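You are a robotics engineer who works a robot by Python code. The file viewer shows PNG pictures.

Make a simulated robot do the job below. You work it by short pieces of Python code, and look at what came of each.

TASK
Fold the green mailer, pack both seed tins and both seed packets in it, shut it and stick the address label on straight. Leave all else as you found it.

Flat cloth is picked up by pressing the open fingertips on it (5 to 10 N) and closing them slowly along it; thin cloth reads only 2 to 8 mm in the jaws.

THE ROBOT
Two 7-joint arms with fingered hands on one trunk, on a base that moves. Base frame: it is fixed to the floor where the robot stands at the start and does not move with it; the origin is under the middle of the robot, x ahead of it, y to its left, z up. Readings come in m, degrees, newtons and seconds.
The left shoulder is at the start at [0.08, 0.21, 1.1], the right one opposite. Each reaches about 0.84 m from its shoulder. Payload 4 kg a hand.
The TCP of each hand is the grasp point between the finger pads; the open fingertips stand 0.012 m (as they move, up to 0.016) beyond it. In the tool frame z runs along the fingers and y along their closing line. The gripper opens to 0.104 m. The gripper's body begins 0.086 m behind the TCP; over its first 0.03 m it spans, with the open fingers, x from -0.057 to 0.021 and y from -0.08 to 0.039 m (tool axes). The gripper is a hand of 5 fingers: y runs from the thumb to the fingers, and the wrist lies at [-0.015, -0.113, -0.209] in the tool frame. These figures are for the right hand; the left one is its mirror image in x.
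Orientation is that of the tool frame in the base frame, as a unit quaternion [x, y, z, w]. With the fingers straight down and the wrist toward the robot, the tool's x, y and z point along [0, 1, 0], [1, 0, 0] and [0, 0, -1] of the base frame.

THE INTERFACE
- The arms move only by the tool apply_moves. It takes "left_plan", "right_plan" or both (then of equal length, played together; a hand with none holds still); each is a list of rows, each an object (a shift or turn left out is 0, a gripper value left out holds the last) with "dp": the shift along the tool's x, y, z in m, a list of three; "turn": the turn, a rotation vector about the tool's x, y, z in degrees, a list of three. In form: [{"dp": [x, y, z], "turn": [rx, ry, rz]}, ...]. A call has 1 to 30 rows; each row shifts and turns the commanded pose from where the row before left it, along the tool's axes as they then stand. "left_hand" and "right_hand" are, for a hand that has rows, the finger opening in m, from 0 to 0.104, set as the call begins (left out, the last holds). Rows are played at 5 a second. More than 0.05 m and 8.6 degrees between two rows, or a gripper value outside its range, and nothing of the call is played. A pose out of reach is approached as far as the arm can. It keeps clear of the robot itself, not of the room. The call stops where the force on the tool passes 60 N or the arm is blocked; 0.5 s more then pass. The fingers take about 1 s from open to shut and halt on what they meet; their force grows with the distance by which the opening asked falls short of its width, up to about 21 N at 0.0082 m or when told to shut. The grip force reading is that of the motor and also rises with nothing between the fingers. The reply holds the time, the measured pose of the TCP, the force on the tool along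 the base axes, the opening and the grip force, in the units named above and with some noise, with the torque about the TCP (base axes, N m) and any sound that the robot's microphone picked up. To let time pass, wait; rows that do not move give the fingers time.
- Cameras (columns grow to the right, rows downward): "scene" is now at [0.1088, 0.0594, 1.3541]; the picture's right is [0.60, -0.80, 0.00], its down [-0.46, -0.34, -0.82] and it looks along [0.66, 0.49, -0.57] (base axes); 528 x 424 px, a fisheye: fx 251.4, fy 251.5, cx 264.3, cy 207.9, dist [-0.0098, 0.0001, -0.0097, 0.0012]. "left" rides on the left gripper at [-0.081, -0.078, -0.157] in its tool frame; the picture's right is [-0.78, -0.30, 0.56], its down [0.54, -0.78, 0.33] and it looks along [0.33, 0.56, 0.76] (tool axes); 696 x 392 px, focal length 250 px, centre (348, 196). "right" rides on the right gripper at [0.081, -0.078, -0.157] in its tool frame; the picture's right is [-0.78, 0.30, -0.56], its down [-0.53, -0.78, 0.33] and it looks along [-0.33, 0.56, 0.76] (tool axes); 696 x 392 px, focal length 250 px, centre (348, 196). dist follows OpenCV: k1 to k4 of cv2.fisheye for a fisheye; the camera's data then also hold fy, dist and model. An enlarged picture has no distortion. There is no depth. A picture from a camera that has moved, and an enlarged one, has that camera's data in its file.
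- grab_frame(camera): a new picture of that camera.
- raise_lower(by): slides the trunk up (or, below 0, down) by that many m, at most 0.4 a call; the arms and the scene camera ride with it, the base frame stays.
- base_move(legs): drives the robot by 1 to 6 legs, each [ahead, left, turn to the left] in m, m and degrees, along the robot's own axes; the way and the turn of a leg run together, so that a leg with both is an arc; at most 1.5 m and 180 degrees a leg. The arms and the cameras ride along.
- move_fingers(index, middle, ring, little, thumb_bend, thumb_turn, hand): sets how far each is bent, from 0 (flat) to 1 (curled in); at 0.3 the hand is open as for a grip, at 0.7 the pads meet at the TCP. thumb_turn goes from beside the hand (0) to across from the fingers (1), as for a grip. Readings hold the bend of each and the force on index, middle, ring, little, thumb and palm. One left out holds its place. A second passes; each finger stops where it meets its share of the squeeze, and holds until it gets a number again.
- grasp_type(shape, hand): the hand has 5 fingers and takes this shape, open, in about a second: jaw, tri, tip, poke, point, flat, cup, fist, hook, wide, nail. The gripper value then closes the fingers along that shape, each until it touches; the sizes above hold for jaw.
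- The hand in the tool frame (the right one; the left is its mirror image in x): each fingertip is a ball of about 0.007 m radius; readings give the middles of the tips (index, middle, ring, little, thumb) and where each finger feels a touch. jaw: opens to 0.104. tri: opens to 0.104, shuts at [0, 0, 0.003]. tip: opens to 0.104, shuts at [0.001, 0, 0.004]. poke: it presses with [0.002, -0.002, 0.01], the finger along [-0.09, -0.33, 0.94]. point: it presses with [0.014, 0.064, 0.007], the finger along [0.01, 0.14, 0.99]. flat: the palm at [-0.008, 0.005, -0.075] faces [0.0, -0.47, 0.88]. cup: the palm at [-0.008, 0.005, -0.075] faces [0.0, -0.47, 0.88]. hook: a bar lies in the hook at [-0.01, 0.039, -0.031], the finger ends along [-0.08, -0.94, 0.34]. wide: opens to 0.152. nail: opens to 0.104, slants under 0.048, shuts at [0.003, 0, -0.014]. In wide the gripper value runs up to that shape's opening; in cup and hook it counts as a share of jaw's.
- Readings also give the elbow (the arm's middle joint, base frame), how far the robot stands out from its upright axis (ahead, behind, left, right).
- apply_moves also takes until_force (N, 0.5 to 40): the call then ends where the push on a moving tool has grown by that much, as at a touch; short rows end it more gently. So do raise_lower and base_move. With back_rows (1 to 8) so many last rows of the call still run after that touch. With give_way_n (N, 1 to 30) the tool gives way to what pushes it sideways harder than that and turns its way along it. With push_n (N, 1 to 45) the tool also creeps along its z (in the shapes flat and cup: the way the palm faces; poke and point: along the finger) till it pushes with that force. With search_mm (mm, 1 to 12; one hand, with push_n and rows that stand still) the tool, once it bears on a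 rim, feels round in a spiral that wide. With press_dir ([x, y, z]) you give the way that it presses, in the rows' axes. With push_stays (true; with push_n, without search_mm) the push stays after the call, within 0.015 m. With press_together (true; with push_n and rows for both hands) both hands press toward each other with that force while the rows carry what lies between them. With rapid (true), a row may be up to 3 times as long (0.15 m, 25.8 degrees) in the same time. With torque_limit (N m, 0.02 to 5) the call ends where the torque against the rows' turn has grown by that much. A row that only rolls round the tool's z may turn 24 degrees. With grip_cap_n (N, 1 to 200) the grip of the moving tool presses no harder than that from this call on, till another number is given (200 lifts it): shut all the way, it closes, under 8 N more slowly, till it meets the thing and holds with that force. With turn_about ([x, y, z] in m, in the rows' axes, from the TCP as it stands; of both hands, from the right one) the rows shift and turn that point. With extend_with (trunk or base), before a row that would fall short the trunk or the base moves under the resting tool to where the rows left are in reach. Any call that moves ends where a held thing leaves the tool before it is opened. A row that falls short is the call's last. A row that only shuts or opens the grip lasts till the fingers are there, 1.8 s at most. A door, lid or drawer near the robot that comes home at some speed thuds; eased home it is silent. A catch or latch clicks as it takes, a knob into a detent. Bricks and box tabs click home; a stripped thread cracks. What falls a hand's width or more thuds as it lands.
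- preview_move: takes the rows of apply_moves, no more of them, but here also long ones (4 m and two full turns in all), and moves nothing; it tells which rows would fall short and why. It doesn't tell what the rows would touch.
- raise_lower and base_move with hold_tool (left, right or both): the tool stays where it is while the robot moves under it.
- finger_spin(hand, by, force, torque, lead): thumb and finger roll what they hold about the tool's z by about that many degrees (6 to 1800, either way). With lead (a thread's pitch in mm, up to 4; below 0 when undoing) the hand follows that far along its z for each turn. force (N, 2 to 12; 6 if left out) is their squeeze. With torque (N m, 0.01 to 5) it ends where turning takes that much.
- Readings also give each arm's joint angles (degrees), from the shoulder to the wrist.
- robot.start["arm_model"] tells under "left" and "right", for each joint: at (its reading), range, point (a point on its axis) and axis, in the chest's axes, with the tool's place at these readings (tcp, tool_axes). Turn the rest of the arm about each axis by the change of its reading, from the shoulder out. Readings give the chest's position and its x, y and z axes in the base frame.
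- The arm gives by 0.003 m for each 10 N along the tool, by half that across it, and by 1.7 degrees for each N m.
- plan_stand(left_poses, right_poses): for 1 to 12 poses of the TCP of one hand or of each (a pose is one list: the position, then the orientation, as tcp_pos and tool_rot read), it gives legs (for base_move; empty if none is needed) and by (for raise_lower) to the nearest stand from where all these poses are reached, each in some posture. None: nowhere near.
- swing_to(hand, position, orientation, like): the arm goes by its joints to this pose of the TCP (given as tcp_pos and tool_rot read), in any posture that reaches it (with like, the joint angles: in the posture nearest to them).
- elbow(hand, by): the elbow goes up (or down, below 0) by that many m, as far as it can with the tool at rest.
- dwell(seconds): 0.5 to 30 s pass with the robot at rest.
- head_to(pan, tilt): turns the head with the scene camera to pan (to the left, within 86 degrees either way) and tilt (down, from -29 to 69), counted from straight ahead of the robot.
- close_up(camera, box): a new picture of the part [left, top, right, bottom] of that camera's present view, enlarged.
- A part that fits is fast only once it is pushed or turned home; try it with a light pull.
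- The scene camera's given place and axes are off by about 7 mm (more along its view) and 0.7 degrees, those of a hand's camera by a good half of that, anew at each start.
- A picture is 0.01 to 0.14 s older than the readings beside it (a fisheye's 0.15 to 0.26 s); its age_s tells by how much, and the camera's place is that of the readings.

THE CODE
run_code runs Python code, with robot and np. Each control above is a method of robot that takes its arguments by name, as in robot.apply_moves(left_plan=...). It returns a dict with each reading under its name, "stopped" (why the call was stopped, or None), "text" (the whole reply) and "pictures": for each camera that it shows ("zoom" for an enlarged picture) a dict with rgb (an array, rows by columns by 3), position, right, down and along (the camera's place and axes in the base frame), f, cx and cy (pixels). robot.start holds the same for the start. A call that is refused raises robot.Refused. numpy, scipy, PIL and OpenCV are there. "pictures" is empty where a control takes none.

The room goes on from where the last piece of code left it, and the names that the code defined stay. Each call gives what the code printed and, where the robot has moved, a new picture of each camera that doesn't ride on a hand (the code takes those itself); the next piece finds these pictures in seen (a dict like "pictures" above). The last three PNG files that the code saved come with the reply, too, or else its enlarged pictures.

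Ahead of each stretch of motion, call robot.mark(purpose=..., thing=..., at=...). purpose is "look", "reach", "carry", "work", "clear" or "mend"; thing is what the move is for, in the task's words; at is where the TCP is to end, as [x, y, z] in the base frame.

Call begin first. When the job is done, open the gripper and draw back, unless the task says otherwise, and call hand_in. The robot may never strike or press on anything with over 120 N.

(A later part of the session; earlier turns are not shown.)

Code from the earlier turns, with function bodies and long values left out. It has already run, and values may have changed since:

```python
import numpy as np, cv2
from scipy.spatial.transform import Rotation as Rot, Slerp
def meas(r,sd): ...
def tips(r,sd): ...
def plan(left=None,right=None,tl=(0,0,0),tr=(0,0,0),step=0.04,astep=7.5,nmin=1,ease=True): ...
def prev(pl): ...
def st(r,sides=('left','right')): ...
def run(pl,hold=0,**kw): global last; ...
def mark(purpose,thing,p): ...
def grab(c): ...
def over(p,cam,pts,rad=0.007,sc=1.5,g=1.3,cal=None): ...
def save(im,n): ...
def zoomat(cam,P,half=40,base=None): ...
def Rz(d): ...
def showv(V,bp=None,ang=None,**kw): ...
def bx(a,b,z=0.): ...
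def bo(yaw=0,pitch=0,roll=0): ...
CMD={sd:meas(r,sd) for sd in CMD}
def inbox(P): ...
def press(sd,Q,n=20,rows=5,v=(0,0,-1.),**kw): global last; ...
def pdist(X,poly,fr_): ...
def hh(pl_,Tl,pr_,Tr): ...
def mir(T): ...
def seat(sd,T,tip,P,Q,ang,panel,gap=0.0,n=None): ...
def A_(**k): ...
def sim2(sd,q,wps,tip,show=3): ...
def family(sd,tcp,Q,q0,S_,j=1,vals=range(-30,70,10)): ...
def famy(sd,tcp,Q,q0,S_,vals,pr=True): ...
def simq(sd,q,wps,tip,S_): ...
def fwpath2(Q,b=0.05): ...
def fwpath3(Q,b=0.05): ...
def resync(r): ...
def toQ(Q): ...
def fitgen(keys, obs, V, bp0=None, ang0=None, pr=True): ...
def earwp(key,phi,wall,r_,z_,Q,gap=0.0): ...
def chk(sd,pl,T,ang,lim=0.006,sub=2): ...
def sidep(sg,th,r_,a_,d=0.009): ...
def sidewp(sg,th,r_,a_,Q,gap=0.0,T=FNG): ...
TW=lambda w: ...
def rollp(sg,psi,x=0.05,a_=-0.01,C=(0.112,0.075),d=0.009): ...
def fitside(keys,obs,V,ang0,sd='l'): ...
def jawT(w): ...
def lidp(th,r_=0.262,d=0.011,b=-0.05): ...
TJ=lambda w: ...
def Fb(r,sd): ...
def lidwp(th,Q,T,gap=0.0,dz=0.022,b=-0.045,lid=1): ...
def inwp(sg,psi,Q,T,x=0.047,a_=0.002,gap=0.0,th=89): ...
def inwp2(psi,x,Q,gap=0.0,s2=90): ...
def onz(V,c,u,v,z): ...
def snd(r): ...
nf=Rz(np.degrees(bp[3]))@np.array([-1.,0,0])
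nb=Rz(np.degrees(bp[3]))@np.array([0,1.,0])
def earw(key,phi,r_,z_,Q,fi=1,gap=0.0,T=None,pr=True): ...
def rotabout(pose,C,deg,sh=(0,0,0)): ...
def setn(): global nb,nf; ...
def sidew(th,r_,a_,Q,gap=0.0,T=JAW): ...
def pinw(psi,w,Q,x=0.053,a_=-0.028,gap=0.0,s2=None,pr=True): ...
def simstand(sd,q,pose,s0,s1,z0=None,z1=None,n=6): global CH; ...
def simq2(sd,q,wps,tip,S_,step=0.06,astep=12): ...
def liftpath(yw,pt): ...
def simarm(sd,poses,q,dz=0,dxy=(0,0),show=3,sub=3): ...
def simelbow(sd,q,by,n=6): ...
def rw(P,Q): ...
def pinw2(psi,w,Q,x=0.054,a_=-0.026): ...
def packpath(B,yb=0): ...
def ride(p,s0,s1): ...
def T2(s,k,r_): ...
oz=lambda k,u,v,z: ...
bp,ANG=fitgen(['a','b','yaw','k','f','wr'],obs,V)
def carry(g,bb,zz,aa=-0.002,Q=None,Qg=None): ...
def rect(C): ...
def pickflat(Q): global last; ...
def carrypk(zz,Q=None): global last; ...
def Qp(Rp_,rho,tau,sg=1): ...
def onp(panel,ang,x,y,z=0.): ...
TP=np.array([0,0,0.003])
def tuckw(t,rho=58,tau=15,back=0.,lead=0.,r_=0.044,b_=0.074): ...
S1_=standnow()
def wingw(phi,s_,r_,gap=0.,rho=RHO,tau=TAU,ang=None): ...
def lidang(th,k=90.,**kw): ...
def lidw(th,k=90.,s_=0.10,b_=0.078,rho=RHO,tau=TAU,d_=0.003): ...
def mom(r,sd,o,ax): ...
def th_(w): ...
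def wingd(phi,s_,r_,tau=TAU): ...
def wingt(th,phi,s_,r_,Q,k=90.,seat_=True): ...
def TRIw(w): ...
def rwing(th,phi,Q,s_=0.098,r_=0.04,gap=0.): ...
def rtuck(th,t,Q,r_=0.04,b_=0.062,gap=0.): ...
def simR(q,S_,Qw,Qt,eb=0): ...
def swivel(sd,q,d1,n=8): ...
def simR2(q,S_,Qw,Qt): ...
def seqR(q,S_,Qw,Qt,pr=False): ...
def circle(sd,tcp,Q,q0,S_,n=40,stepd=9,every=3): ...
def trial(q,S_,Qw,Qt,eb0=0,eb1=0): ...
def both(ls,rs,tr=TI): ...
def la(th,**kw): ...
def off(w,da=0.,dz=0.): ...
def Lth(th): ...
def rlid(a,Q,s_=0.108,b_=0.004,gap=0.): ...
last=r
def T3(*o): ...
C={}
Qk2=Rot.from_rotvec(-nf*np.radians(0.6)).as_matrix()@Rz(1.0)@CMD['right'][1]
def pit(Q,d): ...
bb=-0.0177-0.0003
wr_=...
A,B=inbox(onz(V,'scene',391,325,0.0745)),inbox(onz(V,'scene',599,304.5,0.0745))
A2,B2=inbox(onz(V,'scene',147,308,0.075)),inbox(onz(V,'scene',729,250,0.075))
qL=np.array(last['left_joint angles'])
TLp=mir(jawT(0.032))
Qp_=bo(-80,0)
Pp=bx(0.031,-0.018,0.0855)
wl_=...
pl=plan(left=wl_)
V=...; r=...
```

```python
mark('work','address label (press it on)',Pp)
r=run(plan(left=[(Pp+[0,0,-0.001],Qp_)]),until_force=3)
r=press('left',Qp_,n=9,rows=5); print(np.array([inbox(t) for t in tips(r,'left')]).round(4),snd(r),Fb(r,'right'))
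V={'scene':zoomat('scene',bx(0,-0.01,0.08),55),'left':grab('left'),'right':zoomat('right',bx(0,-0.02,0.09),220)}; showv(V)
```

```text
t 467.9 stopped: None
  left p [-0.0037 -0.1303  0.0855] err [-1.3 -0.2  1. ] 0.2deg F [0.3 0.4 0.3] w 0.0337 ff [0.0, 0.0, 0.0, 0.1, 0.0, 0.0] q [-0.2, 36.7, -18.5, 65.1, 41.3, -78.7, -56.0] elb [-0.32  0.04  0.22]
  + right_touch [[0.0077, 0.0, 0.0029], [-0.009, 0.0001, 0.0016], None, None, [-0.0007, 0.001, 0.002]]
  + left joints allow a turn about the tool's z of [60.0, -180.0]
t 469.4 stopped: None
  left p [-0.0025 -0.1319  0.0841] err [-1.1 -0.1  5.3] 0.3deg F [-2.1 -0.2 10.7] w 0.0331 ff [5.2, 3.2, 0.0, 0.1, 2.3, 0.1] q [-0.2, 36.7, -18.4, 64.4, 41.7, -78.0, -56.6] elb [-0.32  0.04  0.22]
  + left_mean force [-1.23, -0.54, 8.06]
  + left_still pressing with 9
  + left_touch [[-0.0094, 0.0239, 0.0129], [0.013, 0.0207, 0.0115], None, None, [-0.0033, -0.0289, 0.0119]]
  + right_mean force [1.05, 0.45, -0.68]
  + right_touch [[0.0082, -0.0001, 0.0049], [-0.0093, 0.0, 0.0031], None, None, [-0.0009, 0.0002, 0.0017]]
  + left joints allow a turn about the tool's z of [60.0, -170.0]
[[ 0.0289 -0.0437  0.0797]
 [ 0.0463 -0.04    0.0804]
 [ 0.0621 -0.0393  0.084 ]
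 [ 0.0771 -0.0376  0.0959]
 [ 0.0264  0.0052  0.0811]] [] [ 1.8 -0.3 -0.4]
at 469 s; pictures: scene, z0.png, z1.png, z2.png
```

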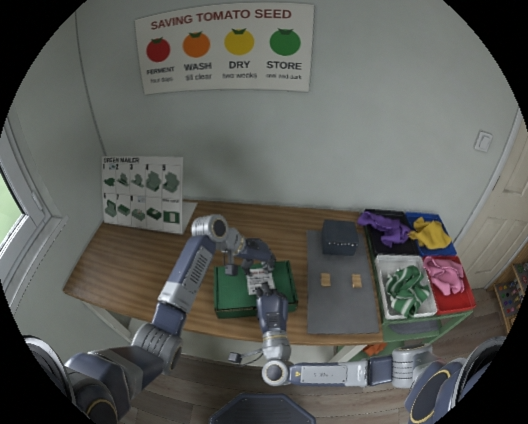

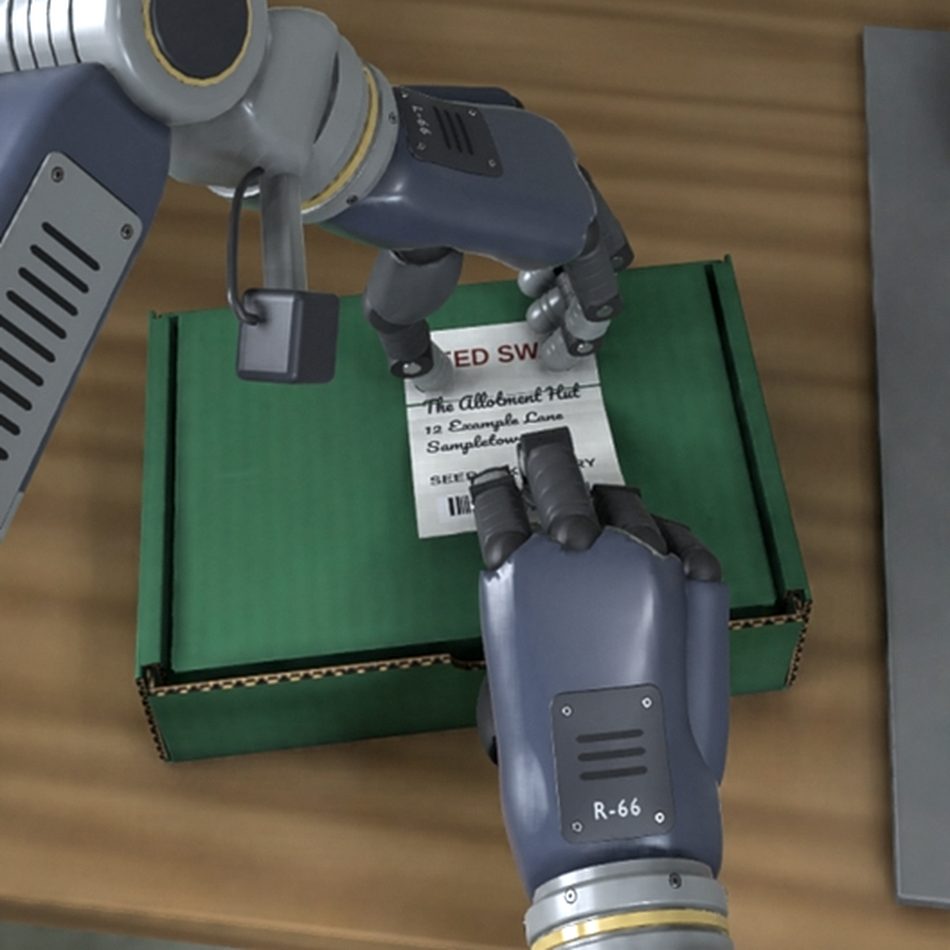

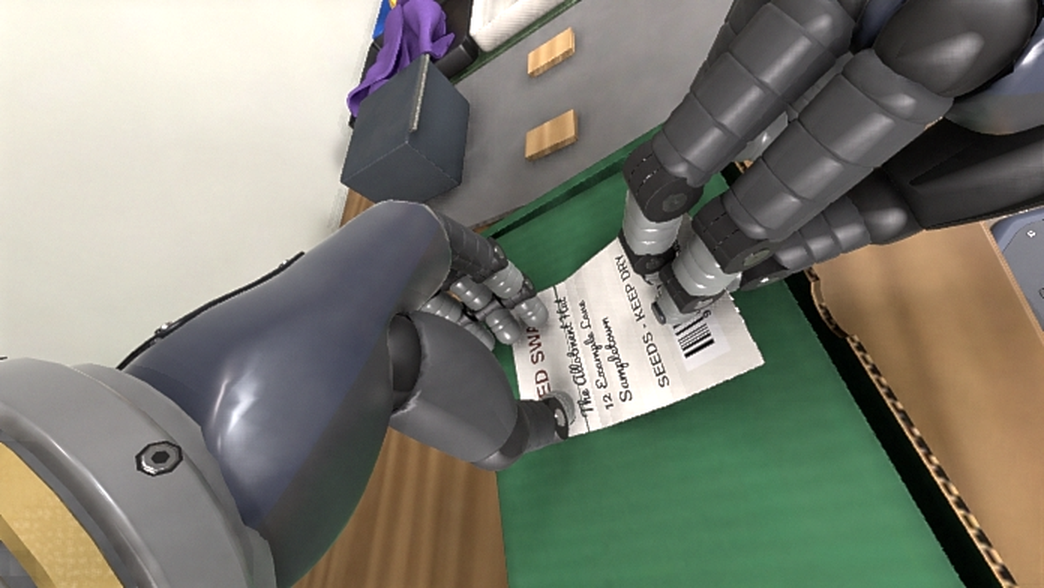

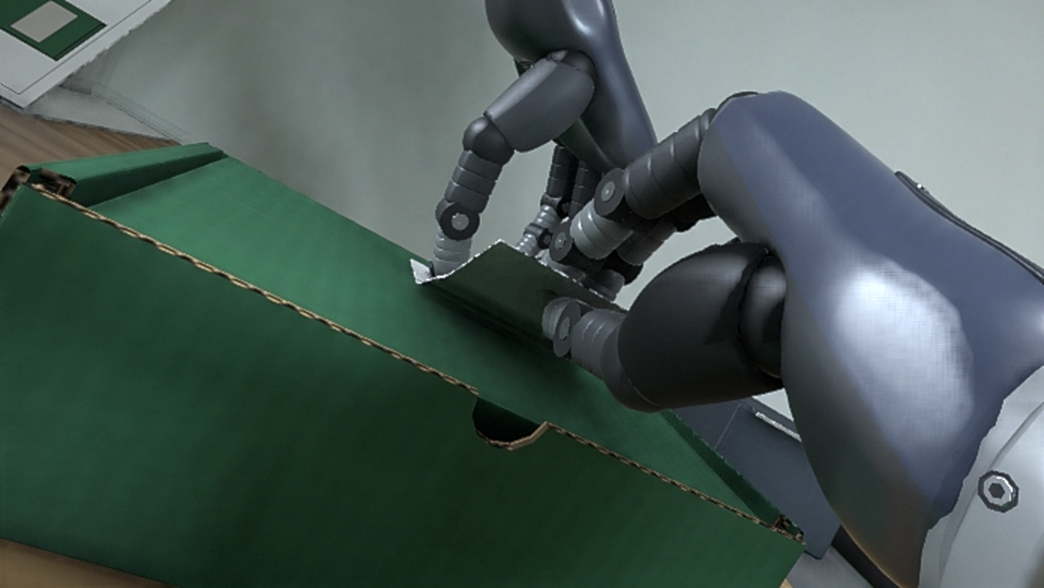

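```python
Pg=CMD['right'][0]+CMD['right'][1]@TP; Qg=CMD['right'][1]; up=np.array([0,0,1.])
pl={'right':[(Pg+nf*x+up*z-Qg@TP,Qg) for x,z in ((0.0005,0.002),(0.003,0.004),(0.012,0.005),(0.026,0.006),(0.045,0.008))]}
chk('right',pl,TRIw(0.014),ANG,0.012)
mark('clear','address label',pl['right'][-1][0])
r=run(pl,right_hand=0.016); print(np.array([inbox(t) for t in tips(r,'right')]).round(4),snd(r),Fb(r,'left'))
V={'scene':zoomat('scene',bx(0,-0.01,0.08),55),'left':grab('left'),'right':zoomat('right',bx(0,-0.02,0.08),200)}; showv(V)
```

```text
right 5 rows {'front': ('t6', 6, 'row1')}
t 471.6 stopped: None
  right p [-0.119  -0.1585  0.1057] err [ 0.9 -1.6 -1.8] 0.4deg F [-0.5  0.1 -0.4] w 0.0161 ff [0.1, 0.0, 0.0, 0.0, 0.8, 0.0] q [43.1, 28.7, -135.9, 86.0, -78.2, -84.2, 117.1] elb [-0.33 -0.51  0.22]
  + left_still pressing with 9
  + left_touch [[-0.0094, 0.0229, 0.0117], [0.0126, 0.0207, 0.0112], None, None, None]
  + right_touch [None, None, None, None, [0.0012, -0.0107, 0.002]]
  + right joints allow a turn about the tool's z of [110.0, -310.0]
[[-0.0785 -0.0126  0.1165]
 [-0.0775 -0.0287  0.1155]
 [-0.1402 -0.0451  0.1276]
 [-0.1469 -0.0576  0.1292]
 [-0.0953 -0.0195  0.0894]] [] [-1.1 -3.1  7.3]
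at 472 s; pictures: scene, z0.png, z1.png, z2.png
```

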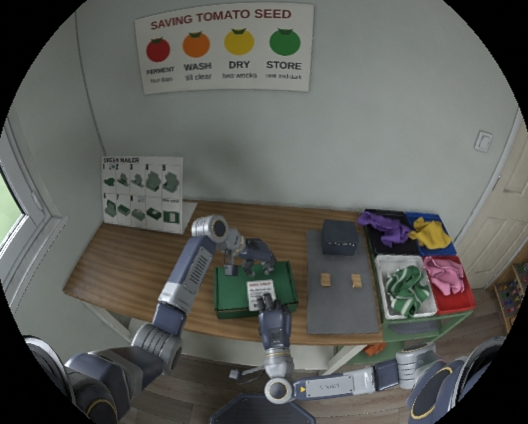

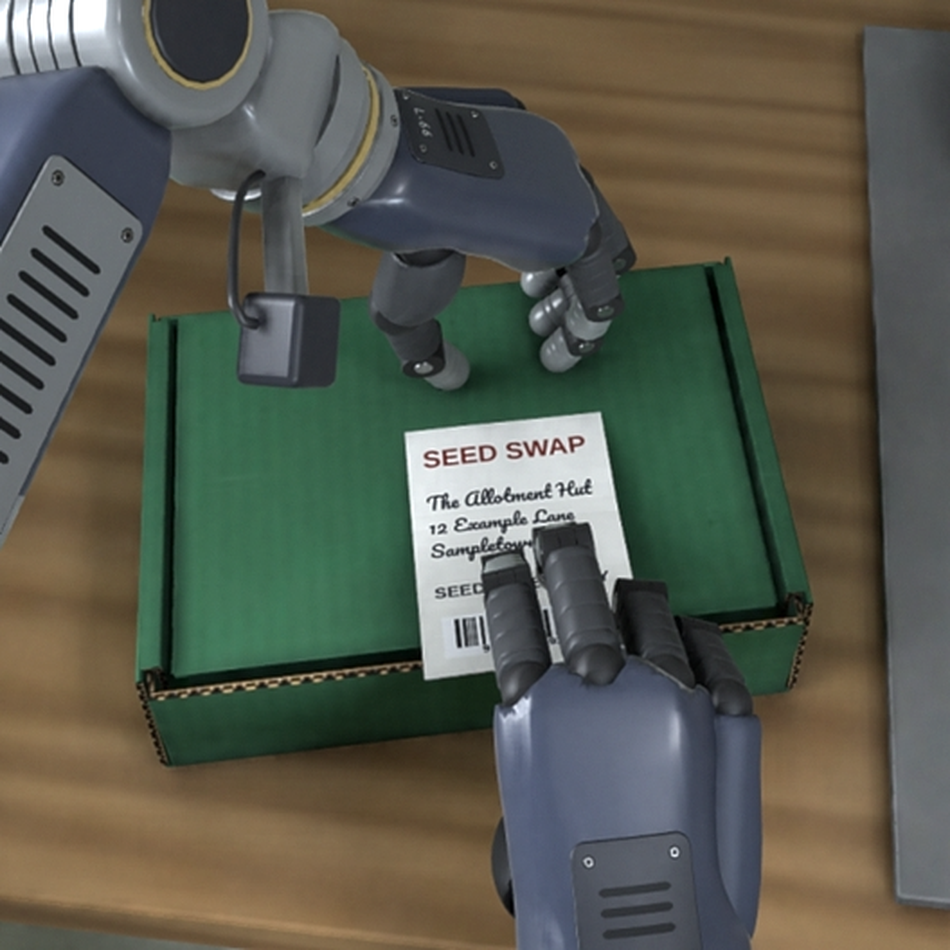

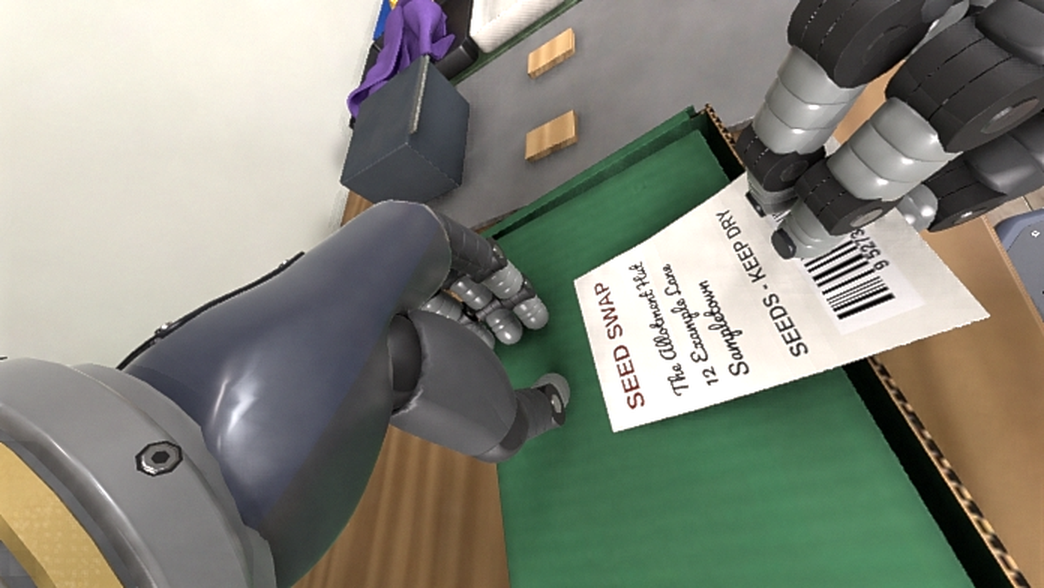

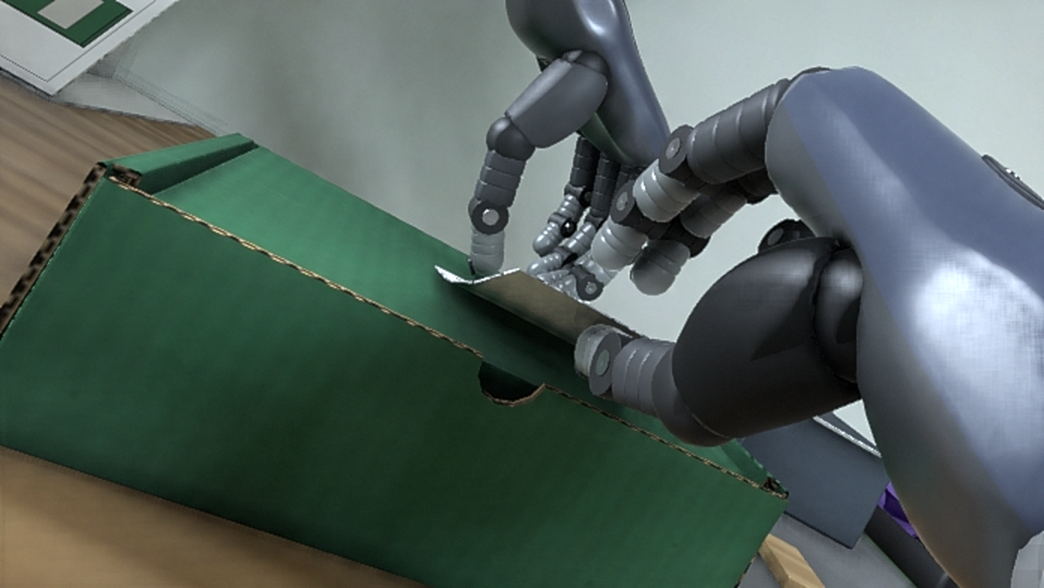

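```python
print(last['text'][:2500])
z=zoomat('right',bx(-0.07,-0.0,0.09),90); save(over(z,'right',[],sc=1.5,g=1.7),'z0.png')
for n,o in {'TL':[('scene',405,432),('left',613,431),('right',436,265)],'TR':[('scene',600,411),('left',574,280)],'BL':[('scene',425,680),('left',989,316),('right',520,269)]}.items():
    C[n],e=T3(*o); print(n,inbox(C[n]).round(4),e)
```

```text
time: 471.6
left_tcp_pos: [0.5693, 0.5688, 0.8843]
left_tool_rot: [0.921, 0.389, 0.003, 0.003]
left_contact_force: [0.9, -3.2, 7.3]
left_still pressing with: 9
left_wrist_torque: [-0.11, -0.14, -0.01]
left_width: 0.0321
left_gripper_force: 0.2
left_shape: jaw
left_bend: [0.59, 0.58, 0.57, 0.57, 0.6, 1.0]
left_finger forces: [2.2, 5.3, 0.0, 0.0, 0.0, 0.0]
left_fingertips: [[-0.0064, 0.0213, 0.0041], [0.0105, 0.0229, 0.0026], [0.0276, 0.0248, 0.0003], [0.0427, 0.0259, -0.0116], [-0.0009, -0.0184, 0.0025]]
left_touch: [[-0.0094, 0.0229, 0.0117], [0.0126, 0.0207, 0.0112], -, -, -]
left_joint angles: [-0.3, 36.6, -18.4, 64.4, 41.8, -77.7, -56.8]
left_elbow: [0.2056, 0.6038, 1.0255]
right_tcp_pos: [0.4712, 0.4996, 0.9067]
right_tool_rot: [0.405, 0.769, 0.447, 0.211]
right_contact_force: [-0.5, -0.1, -0.4]
right_wrist_torque: [0.01, -0.02, 0.01]
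right_width: 0.0161
right_gripper_force: 0.0
right_shape: tri
right_bend: [0.65, 0.64, 0.95, 0.96, 0.64, 1.0]
right_finger forces: [0.1, 0.0, 0.0, 0.0, 0.8, 0.0]
right_fingertips: [[0.0077, 0.0144, 0.0037], [-0.0085, 0.0146, 0.0048], [-0.0245, -0.0065, -0.0556], [-0.0369, -0.0082, -0.0624], [-0.0003, -0.0172, 0.0029]]
right_touch: [-, -, -, -, [0.0012, -0.0107, 0.002]]
right_joint angles: [43.1, 28.7, -135.9, 86.0, -78.2, -84.2, 117.1]
right_elbow: [0.4157, 0.096, 1.0216]
right joints allow a turn about the tool's z of: [110.0, -310.0]
trunk travel left (down, up): [-0.653, 0.187]
robot x, y, heading: [0.0966, 0.2988, 28.7]
stands out: [0.612, 0.27, 0.275, 0.392]
chest position: [0.0987, 0.2988, 1.2776]
chest axes: [[0.8775, 0.4796, -0.0015], [-0.4796, 0.8775, 0.0007], [0.0016, 0.0001, 1.0]]
head pan, tilt: [0.0, 42.0]
TL [0.008  0.0185 0.0733] [1.7 1.5 0.3]
TR [ 0.0064 -0.0554  0.0764] [0.5 0.5]
BL [-0.1006  0.0183  0.1011] [2.2 1.6 1.1]
at 472 s; pictures: z0.png
```

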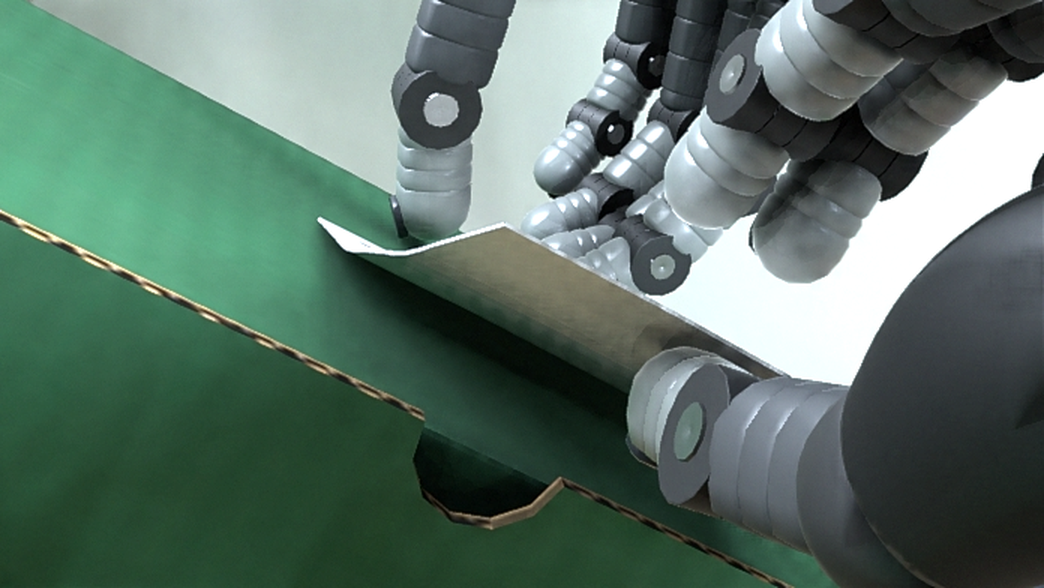

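```python
mark('mend','address label',bx(-0.025,-0.018,0.15))
r=robot.apply_moves(right_plan=[{}],right_hand=0.0,grip_cap_n=8); last=r; st(r,['right'])
Pg=CMD['right'][0]+CMD['right'][1]@TP; print(inbox(Pg))
Qh=pit(CMD['right'][1],3)
wr_=[(bx(-0.078,-0.018,0.128),CMD['right'][1]),(bx(-0.055,-0.018,0.152),Qh),(bx(-0.022,-0.018,0.153),Qh)]
Lw=(bx(0.031,0.075,0.112),Qp_)
pr=plan(right=wr_,tr=TP,step=0.016)['right']; n=len(pr)
pL=plan(left=[(bx(0.031,-0.012,0.10),Qp_),Lw],step=0.03,ease=False)['left']; pL=pL+[pL[-1]]*(n-len(pL))
pl={'left':pL,'right':pr}; print(n,min(hh(a,TLp,b,TRIw(0))[2] for a,b in zip(pL,pr))); r=prev(pl)
if 'every row' in r['text']:
    r=run(pl); print(np.array([inbox(t) for t in tips(r,'right')]).round(4),snd(r))
    V={'scene':zoomat('scene',bx(0,-0.01,0.09),55),'left':grab('left'),'right':zoomat('right',bx(0,-0.02,0.10),220)}; showv(V)
```

```text
t 473.4 stopped: None
  right p [-0.1185 -0.1572  0.1067] err [ 1.5 -0.3 -0.8] 0.4deg F [-0.4 -0.5 -0.3] w 0.0017 ff [2.2, 2.2, 0.1, 0.0, 3.6, 0.0] q [43.0, 28.6, -135.7, 85.8, -78.2, -84.2, 117.0] elb [-0.33 -0.5   0.22]
  + left_mean force [-0.26, -2.2, 9.4]
  + left_still pressing with 9
  + left_touch [[-0.0097, 0.0261, 0.0126], [0.0125, 0.0223, 0.0111], None, None, [-0.0039, -0.0297, 0.0126]]
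  + right_mean force [-0.21, -0.09, -0.07]
  + right_touch [[0.0085, -0.0024, 0.0028], [-0.0077, -0.0035, 0.003], None, None, [0.0, -0.0029, 0.0023]]
  + right joints allow a turn about the tool's z of [110.0, -310.0]
[-0.087 -0.018  0.106]
7 49
7 rows: every row is in reach
left fingertips at the last pose, as now bent (base frame): [[0.524, 0.625, 0.909], [0.536, 0.639, 0.908], [0.547, 0.65, 0.912], [0.559, 0.66, 0.924], [0.491, 0.666, 0.91]]
right fingertips at the last pose, as now bent (base frame): [[0.521, 0.546, 0.957], [0.53, 0.532, 0.955], [0.49, 0.482, 0.977], [0.493, 0.47, 0.978], [0.52, 0.537, 0.947]]
t 475.4 stopped: None
  left p [-0.0244 -0.0385  0.11  ] err [-1.4  0.9 -2. ] 0.4deg F [-0.2  0.4 -0.6] w 0.0344 ff [0.0, 0.0, 0.0, 0.0, 0.0, 0.1] q [11.2, 34.3, -15.7, 73.3, 42.9, -90.6, -63.1] elb [-0.34  0.07  0.22]
  right p [-0.0553 -0.1425  0.155 ] err [1.4 0.  0.6] 0.8deg F [-0.3 -0.7 -0.3] w 0.0002 ff [2.9, 3.2, 0.0, 0.0, 5.9, 0.1] q [37.1, 31.3, -120.2, 86.9, -77.3, -75.5, 113.6] elb [-0.31 -0.5   0.22]
  + right_touch [[0.0086, -0.0027, 0.0029], [-0.0084, -0.0059, 0.0031], None, None, [-0.0004, -0.0047, 0.0028]]
  + left joints allow a turn about the tool's z of [110.0, -230.0]
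  + right joints allow a turn about the tool's z of [100.0, -140.0]
[[-0.019  -0.0105  0.1562]
 [-0.02   -0.0269  0.1531]
 [-0.0832 -0.0448  0.1792]
 [-0.0889 -0.0558  0.1813]
 [-0.0262 -0.0169  0.1455]] []
at 475 s; pictures: scene, z0.png, z1.png, z2.png
```

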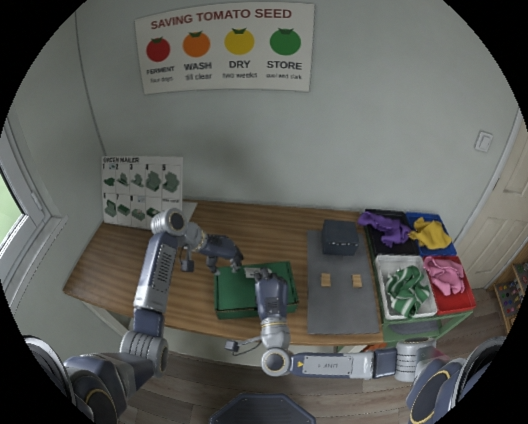

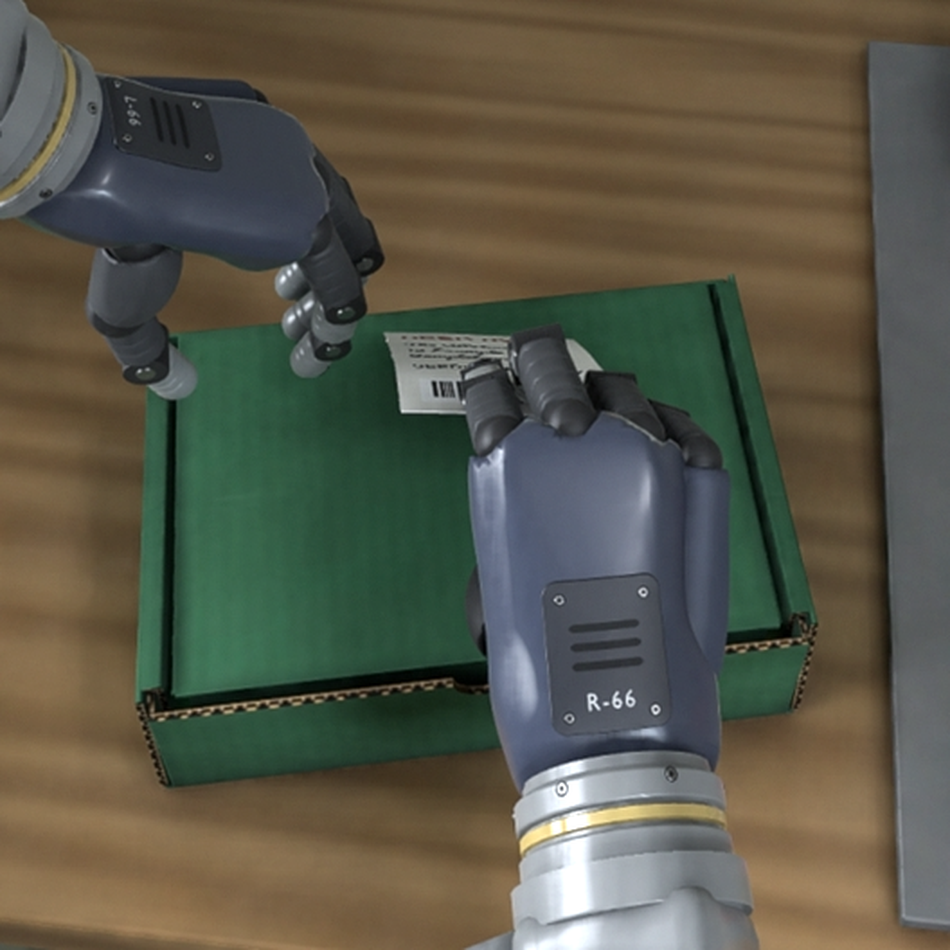

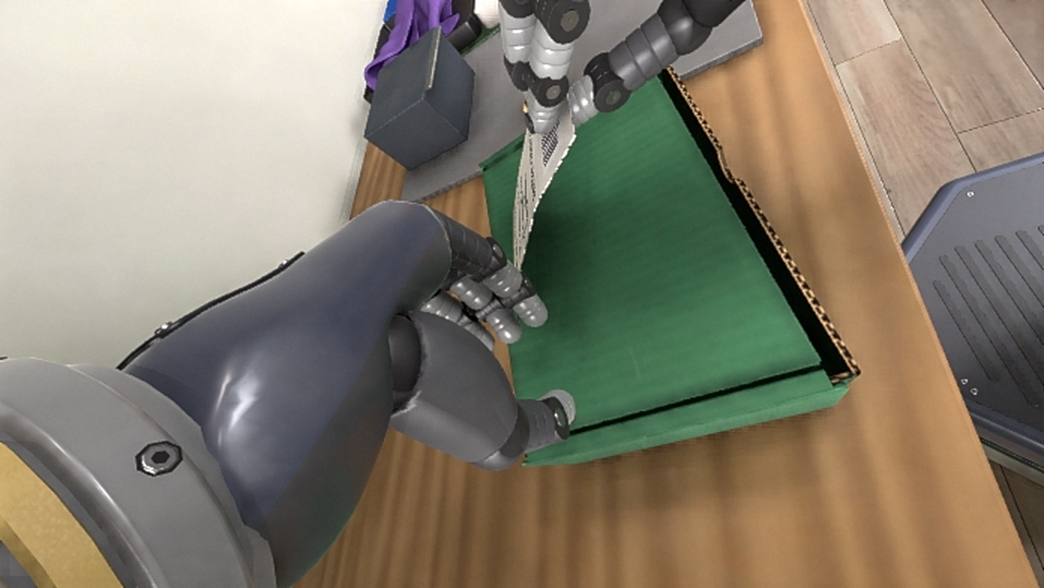

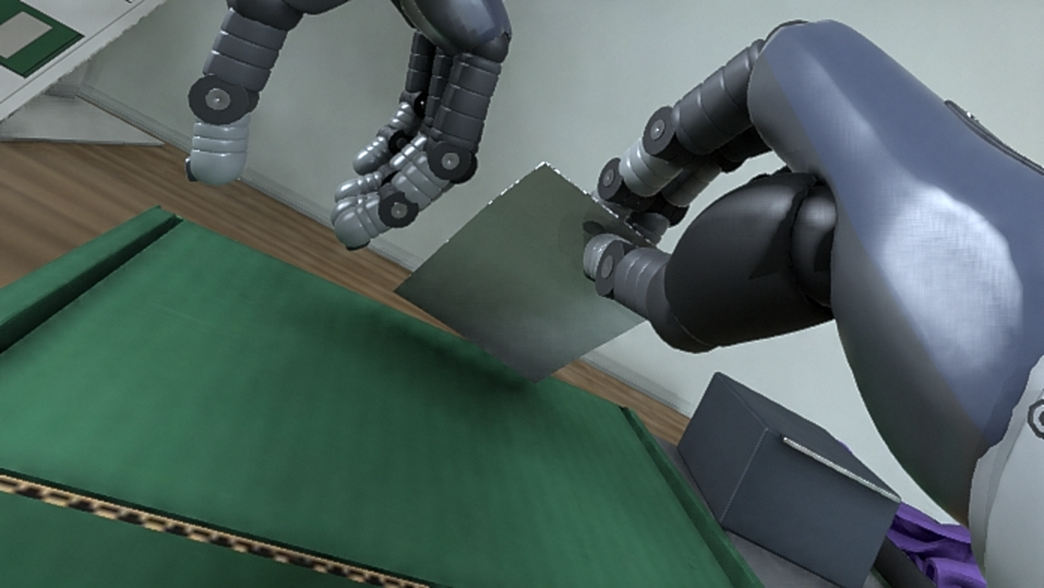

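```python
for n,o in {'TL':[('scene',385,333),('right',394,291)],'TR':[('scene',571,338),('right',536,383)],'BL':[('scene',401,414),('left',575,139),('right',544,163)]}.items():
    C[n],e=T3(*o); print(n,inbox(C[n]).round(4),e)
d=inbox(C['TL'])-inbox(C['TR']); print('far edge',d.round(4),np.linalg.norm(d),'yaw',np.degrees(np.arctan2(-d[0],d[1])),'roll',np.degrees(np.arcsin(d[2]/np.linalg.norm(d))))
d2=inbox(C['TL'])-inbox(C['BL']); print('left edge',d2.round(4),np.linalg.norm(d2),np.degrees(np.arccos(d@d2/np.linalg.norm(d)/np.linalg.norm(d2))))
obs=[(('front',2),'scene',140,712),(('front',1),'scene',814,638),(('front',3),'scene',164,786),(('front',0),'scene',798,707),(('back',1),'scene',733,277),(('lid',2),'scene',172,697),(('lid',1),'scene',781,626),(('lid',0),'scene',708,285),(('lid',3),'right',183,219),(('back',2),'right',159,207),(('back',1),'right',628,408),(('front',2),'left',857,375),(('lid',2),'left',820,364),(('back',2),'left',525,464),(('back',1),'left',480,166)]
b_,a_=fitgen(['a','b','yaw','f','k','lid'],obs,V)
z=zoomat('right',bx(-0.02,-0.018,0.15),70); save(over(z,'right',[],sc=1.5,g=1.7),'z0.png')
z=zoomat('left',bx(0.0,-0.018,0.13),110); save(over(z,'left',[],sc=1.5,g=1.5),'z1.png')
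```

```text
TL [0.0516 0.0237 0.0864] [1.5 1.5]
TR [ 0.0462 -0.0502  0.077 ] [2.3 2.3]
BL [-0.0308  0.0198  0.1615] [2.2 1.5 2.2]
far edge [0.0055 0.0739 0.0094] 0.07470349898021013 yaw -4.225722784898096 roll 7.24822493085144
left edge [ 0.0824  0.0039 -0.075 ] 0.1115407031023527 89.78895634754672
{'a': -37.8, 'b': -121.5, 'yaw': 13.0, 'f': 86.1, 'k': 91.5, 'lid': 92.0} res [1.2, 1.8, 1.5, 0.3, 0.2, 2.0, 1.1, 1.4, 0.8, 2.0, 1.1, 3.7, 1.3, 0.8, 1.6]
at 475 s; pictures: z0.png, z1.png
```

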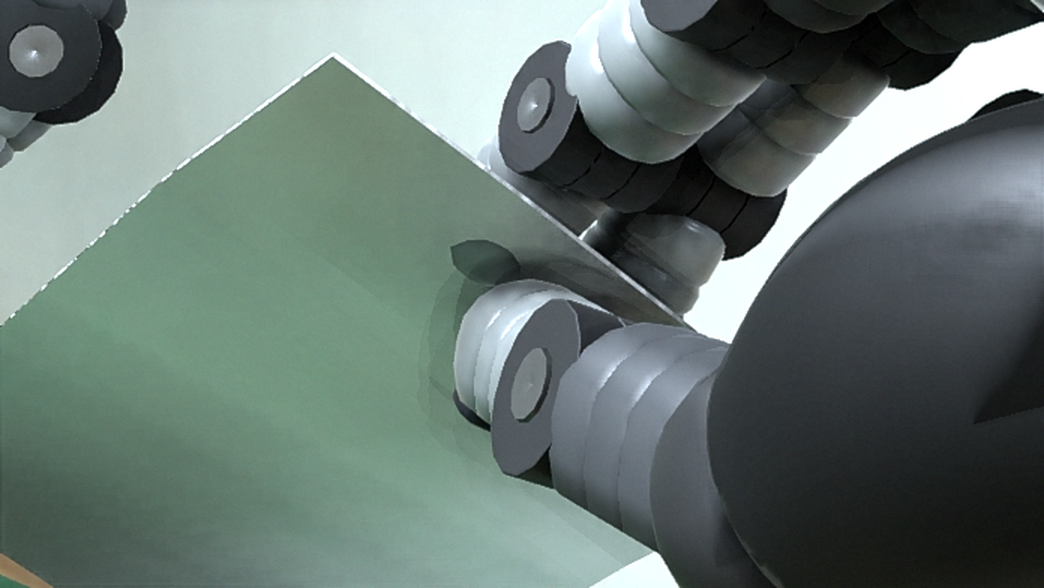

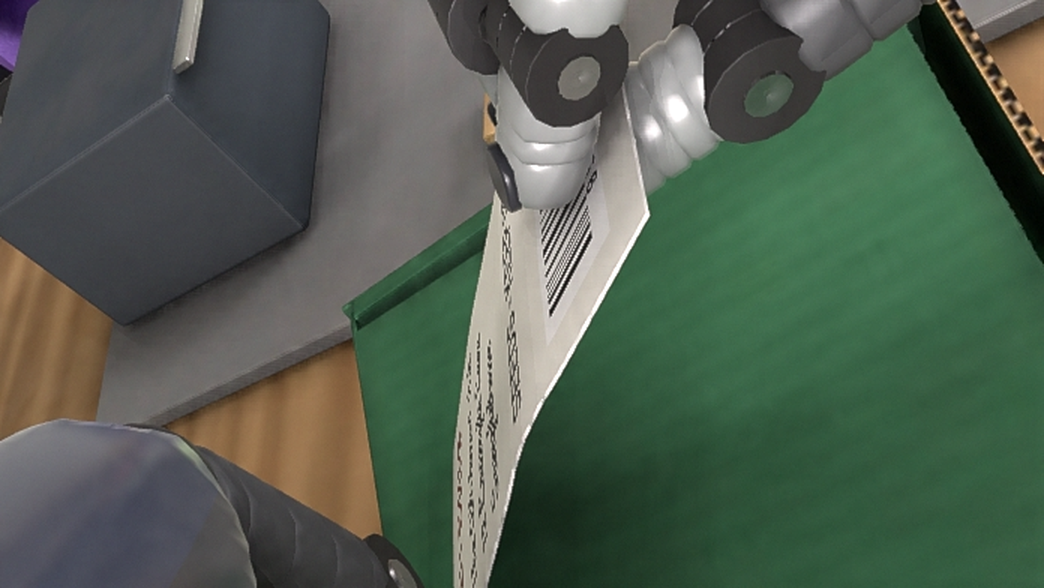

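```python
bp[:]=b_; ANG.update(a_); setn()
u=(C['TL']-C['TR']); u/=np.linalg.norm(u); ax=np.cross(u,nb); Rk=Rot.from_rotvec(ax/np.linalg.norm(ax)*np.arcsin(np.linalg.norm(ax))).as_matrix(); print(np.degrees(Rot.from_matrix(Rk).as_rotvec()))
Pg=CMD['right'][0]+CMD['right'][1]@TP; gm=meas(last,'right')[0]+meas(last,'right')[1]@TP; mid=(C['TL']+C['TR'])/2
far_new=gm+Rk@(mid-gm); sh=bx(0.055,-0.0185,0.0805)-far_new; print(inbox(far_new),sh)
pl=plan(right=[(Pg+sh,Rk@CMD['right'][1])],tr=TP,step=0.01,astep=3,ease=False); r=prev(pl)
r=run(pl); print(np.array([inbox(t) for t in tips(r,'right')]).round(4),snd(r))
V={'scene':zoomat('scene',bx(0,-0.01,0.09),55),'left':zoomat('left',bx(0.02,-0.018,0.11),160),'right':zoomat('right',bx(0,-0.02,0.10),220)}; showv(V)
```

```text
[-7.07010315 -1.62884029  4.37136452]
[ 0.05029537 -0.01548926  0.08133632] [ 0.00526046 -0.00187768 -0.00083632]
3 rows: every row is in reach
right fingertips at the last pose, as now bent (base frame): [[0.527, 0.547, 0.955], [0.537, 0.533, 0.954], [0.497, 0.482, 0.983], [0.501, 0.469, 0.985], [0.526, 0.536, 0.945]]
t 477.2 stopped: None
  right p [-0.0524 -0.1457  0.1539] err [-1.  -1.4  0.3] 0.6deg F [ 0.   0.1 -0.3] w 0.0002 ff [3.0, 3.3, 0.0, 0.0, 5.9, 0.0] q [39.3, 36.5, -124.0, 88.8, -76.0, -71.6, 110.1] elb [-0.3  -0.52  0.24]
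  + right_touch [[0.009, -0.0025, 0.0025], [-0.0083, -0.0048, 0.0035], None, None, [-0.0001, -0.0041, 0.003]]
  + right joints allow a turn about the tool's z of [110.0, -130.0]
[[-0.0159 -0.0121  0.1541]
 [-0.0157 -0.0288  0.153 ]
 [-0.0776 -0.0476  0.1818]
 [-0.0825 -0.0586  0.1853]
 [-0.0227 -0.0203  0.1443]] []
at 477 s; pictures: scene, z0.png, z1.png, z2.png
```

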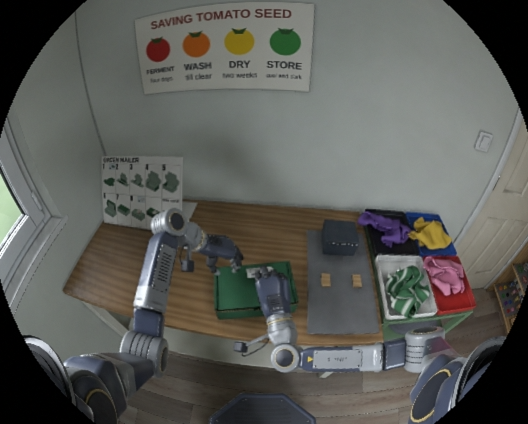

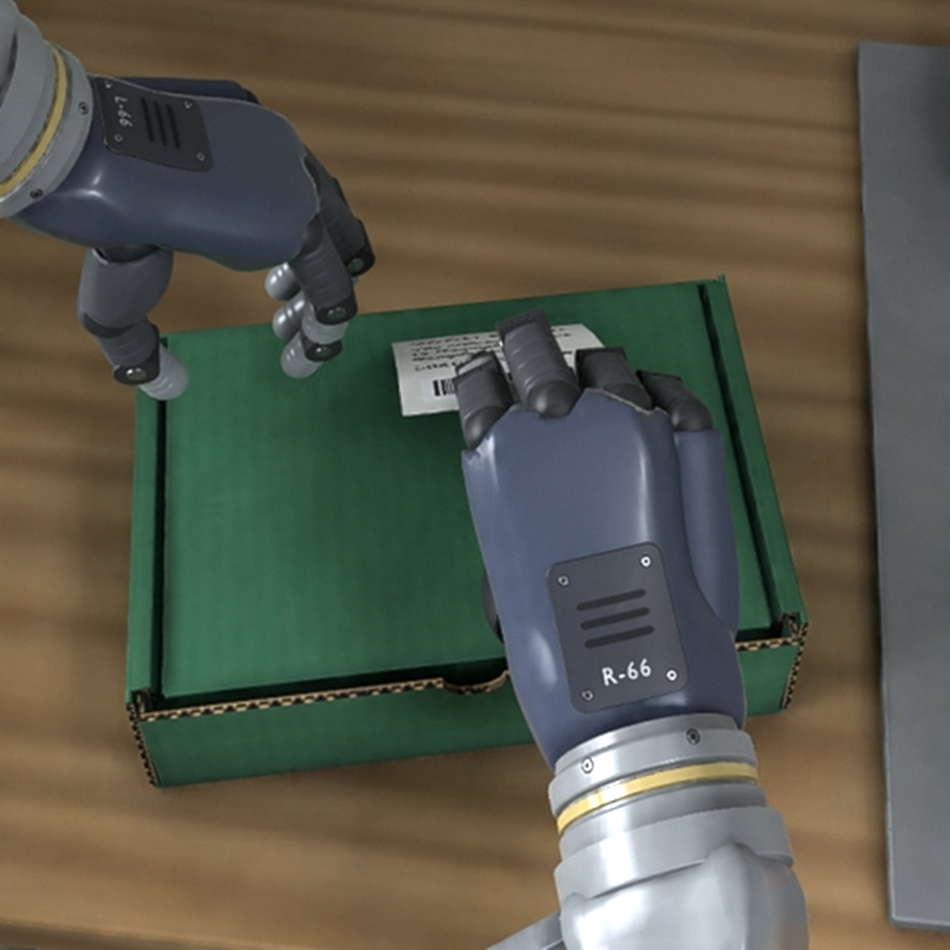

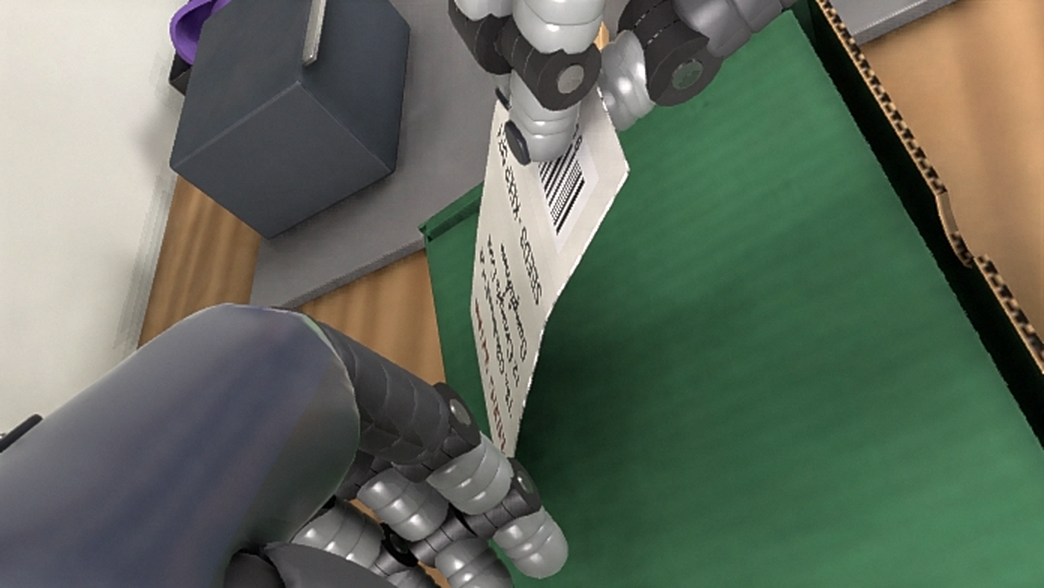

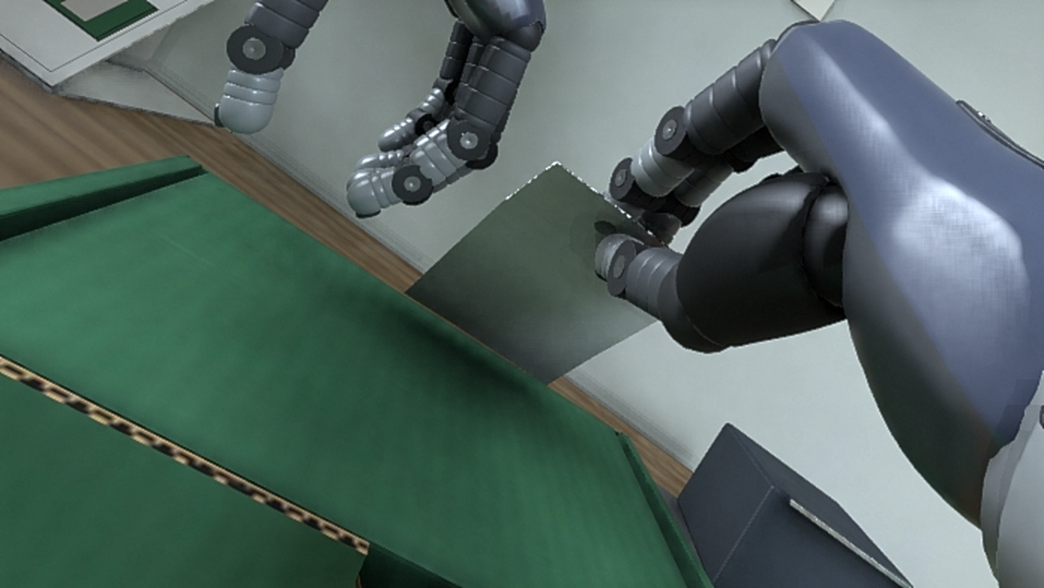

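```python
for n,o in {'TL':[('scene',391,342),('right',406,292)],'TR':[('scene',580,324),('right',547,384)],'BL':[('scene',402,416),('left',629,172),('right',557,162)]}.items():
    C[n],e=T3(*o); print(n,inbox(C[n]).round(4),e)
Pg=inbox(CMD['right'][0]+CMD['right'][1]@TP); print(Pg); Qk2=CMD['right'][1]; bb=Pg[1]+0.001
def pitb(Q,d): return Rot.from_rotvec(-nb*np.radians(d)).as_matrix()@Q
wr_=[(bx(Pg[0]+0.001,bb,Pg[2]-0.006),Qk2),(bx(-0.027,bb,0.132),pitb(Qk2,-1)),(bx(-0.038,bb,0.114),pitb(Qk2,-3)),(bx(-0.0435,bb,0.099),pitb(Qk2,-5))]
pl=plan(right=wr_,tr=TP,step=0.009,ease=False); chk('right',pl,TRIw(0),ANG,0.02)
mark('carry','address label',pl['right'][-1][0])
r=run(pl); print(np.array([inbox(t) for t in tips(r,'right')]).round(4),snd(r))
V={'scene':zoomat('scene',bx(0,-0.01,0.08),50),'left':zoomat('left',bx(0.0,-0.018,0.08),160),'right':zoomat('right',bx(0,-0.02,0.09),220)}; showv(V)
```

```text
TL [0.0524 0.019  0.081 ] [2. 2.]
TR [ 0.0517 -0.0557  0.0806] [1.5 1.5]
BL [-0.0279  0.018   0.1572] [2.3 1.  2.1]
[-0.01570301 -0.01916151  0.15216368]
right 7 rows {'front': ('t6', 12, 'row7'), 'lid': ('t8', 17, 'row7'), 'tuck': ('t6', 19, 'row7')}
t 479.1 stopped: None
  right p [-0.0795 -0.1496  0.1013] err [-1.   0.   0.7] 0.8deg F [ 0.5  0.2 -0.9] w 0.0002 ff [2.8, 3.4, 0.0, 0.1, 6.0, 0.0] q [41.2, 33.4, -130.3, 84.8, -75.6, -73.5, 113.6] elb [-0.31 -0.51  0.23]
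  + right_touch [[0.0094, -0.0037, 0.0032], [-0.0085, -0.0051, 0.0031], None, None, [0.0, -0.0043, 0.0032]]
  + right joints allow a turn about the tool's z of [110.0, -130.0]
[[-0.0432 -0.0097  0.1012]
 [-0.0436 -0.0261  0.1005]
 [-0.1034 -0.0447  0.1346]
 [-0.1068 -0.0565  0.1377]
 [-0.0508 -0.0179  0.092 ]] []
at 479 s; pictures: scene, z0.png, z1.png, z2.png
```

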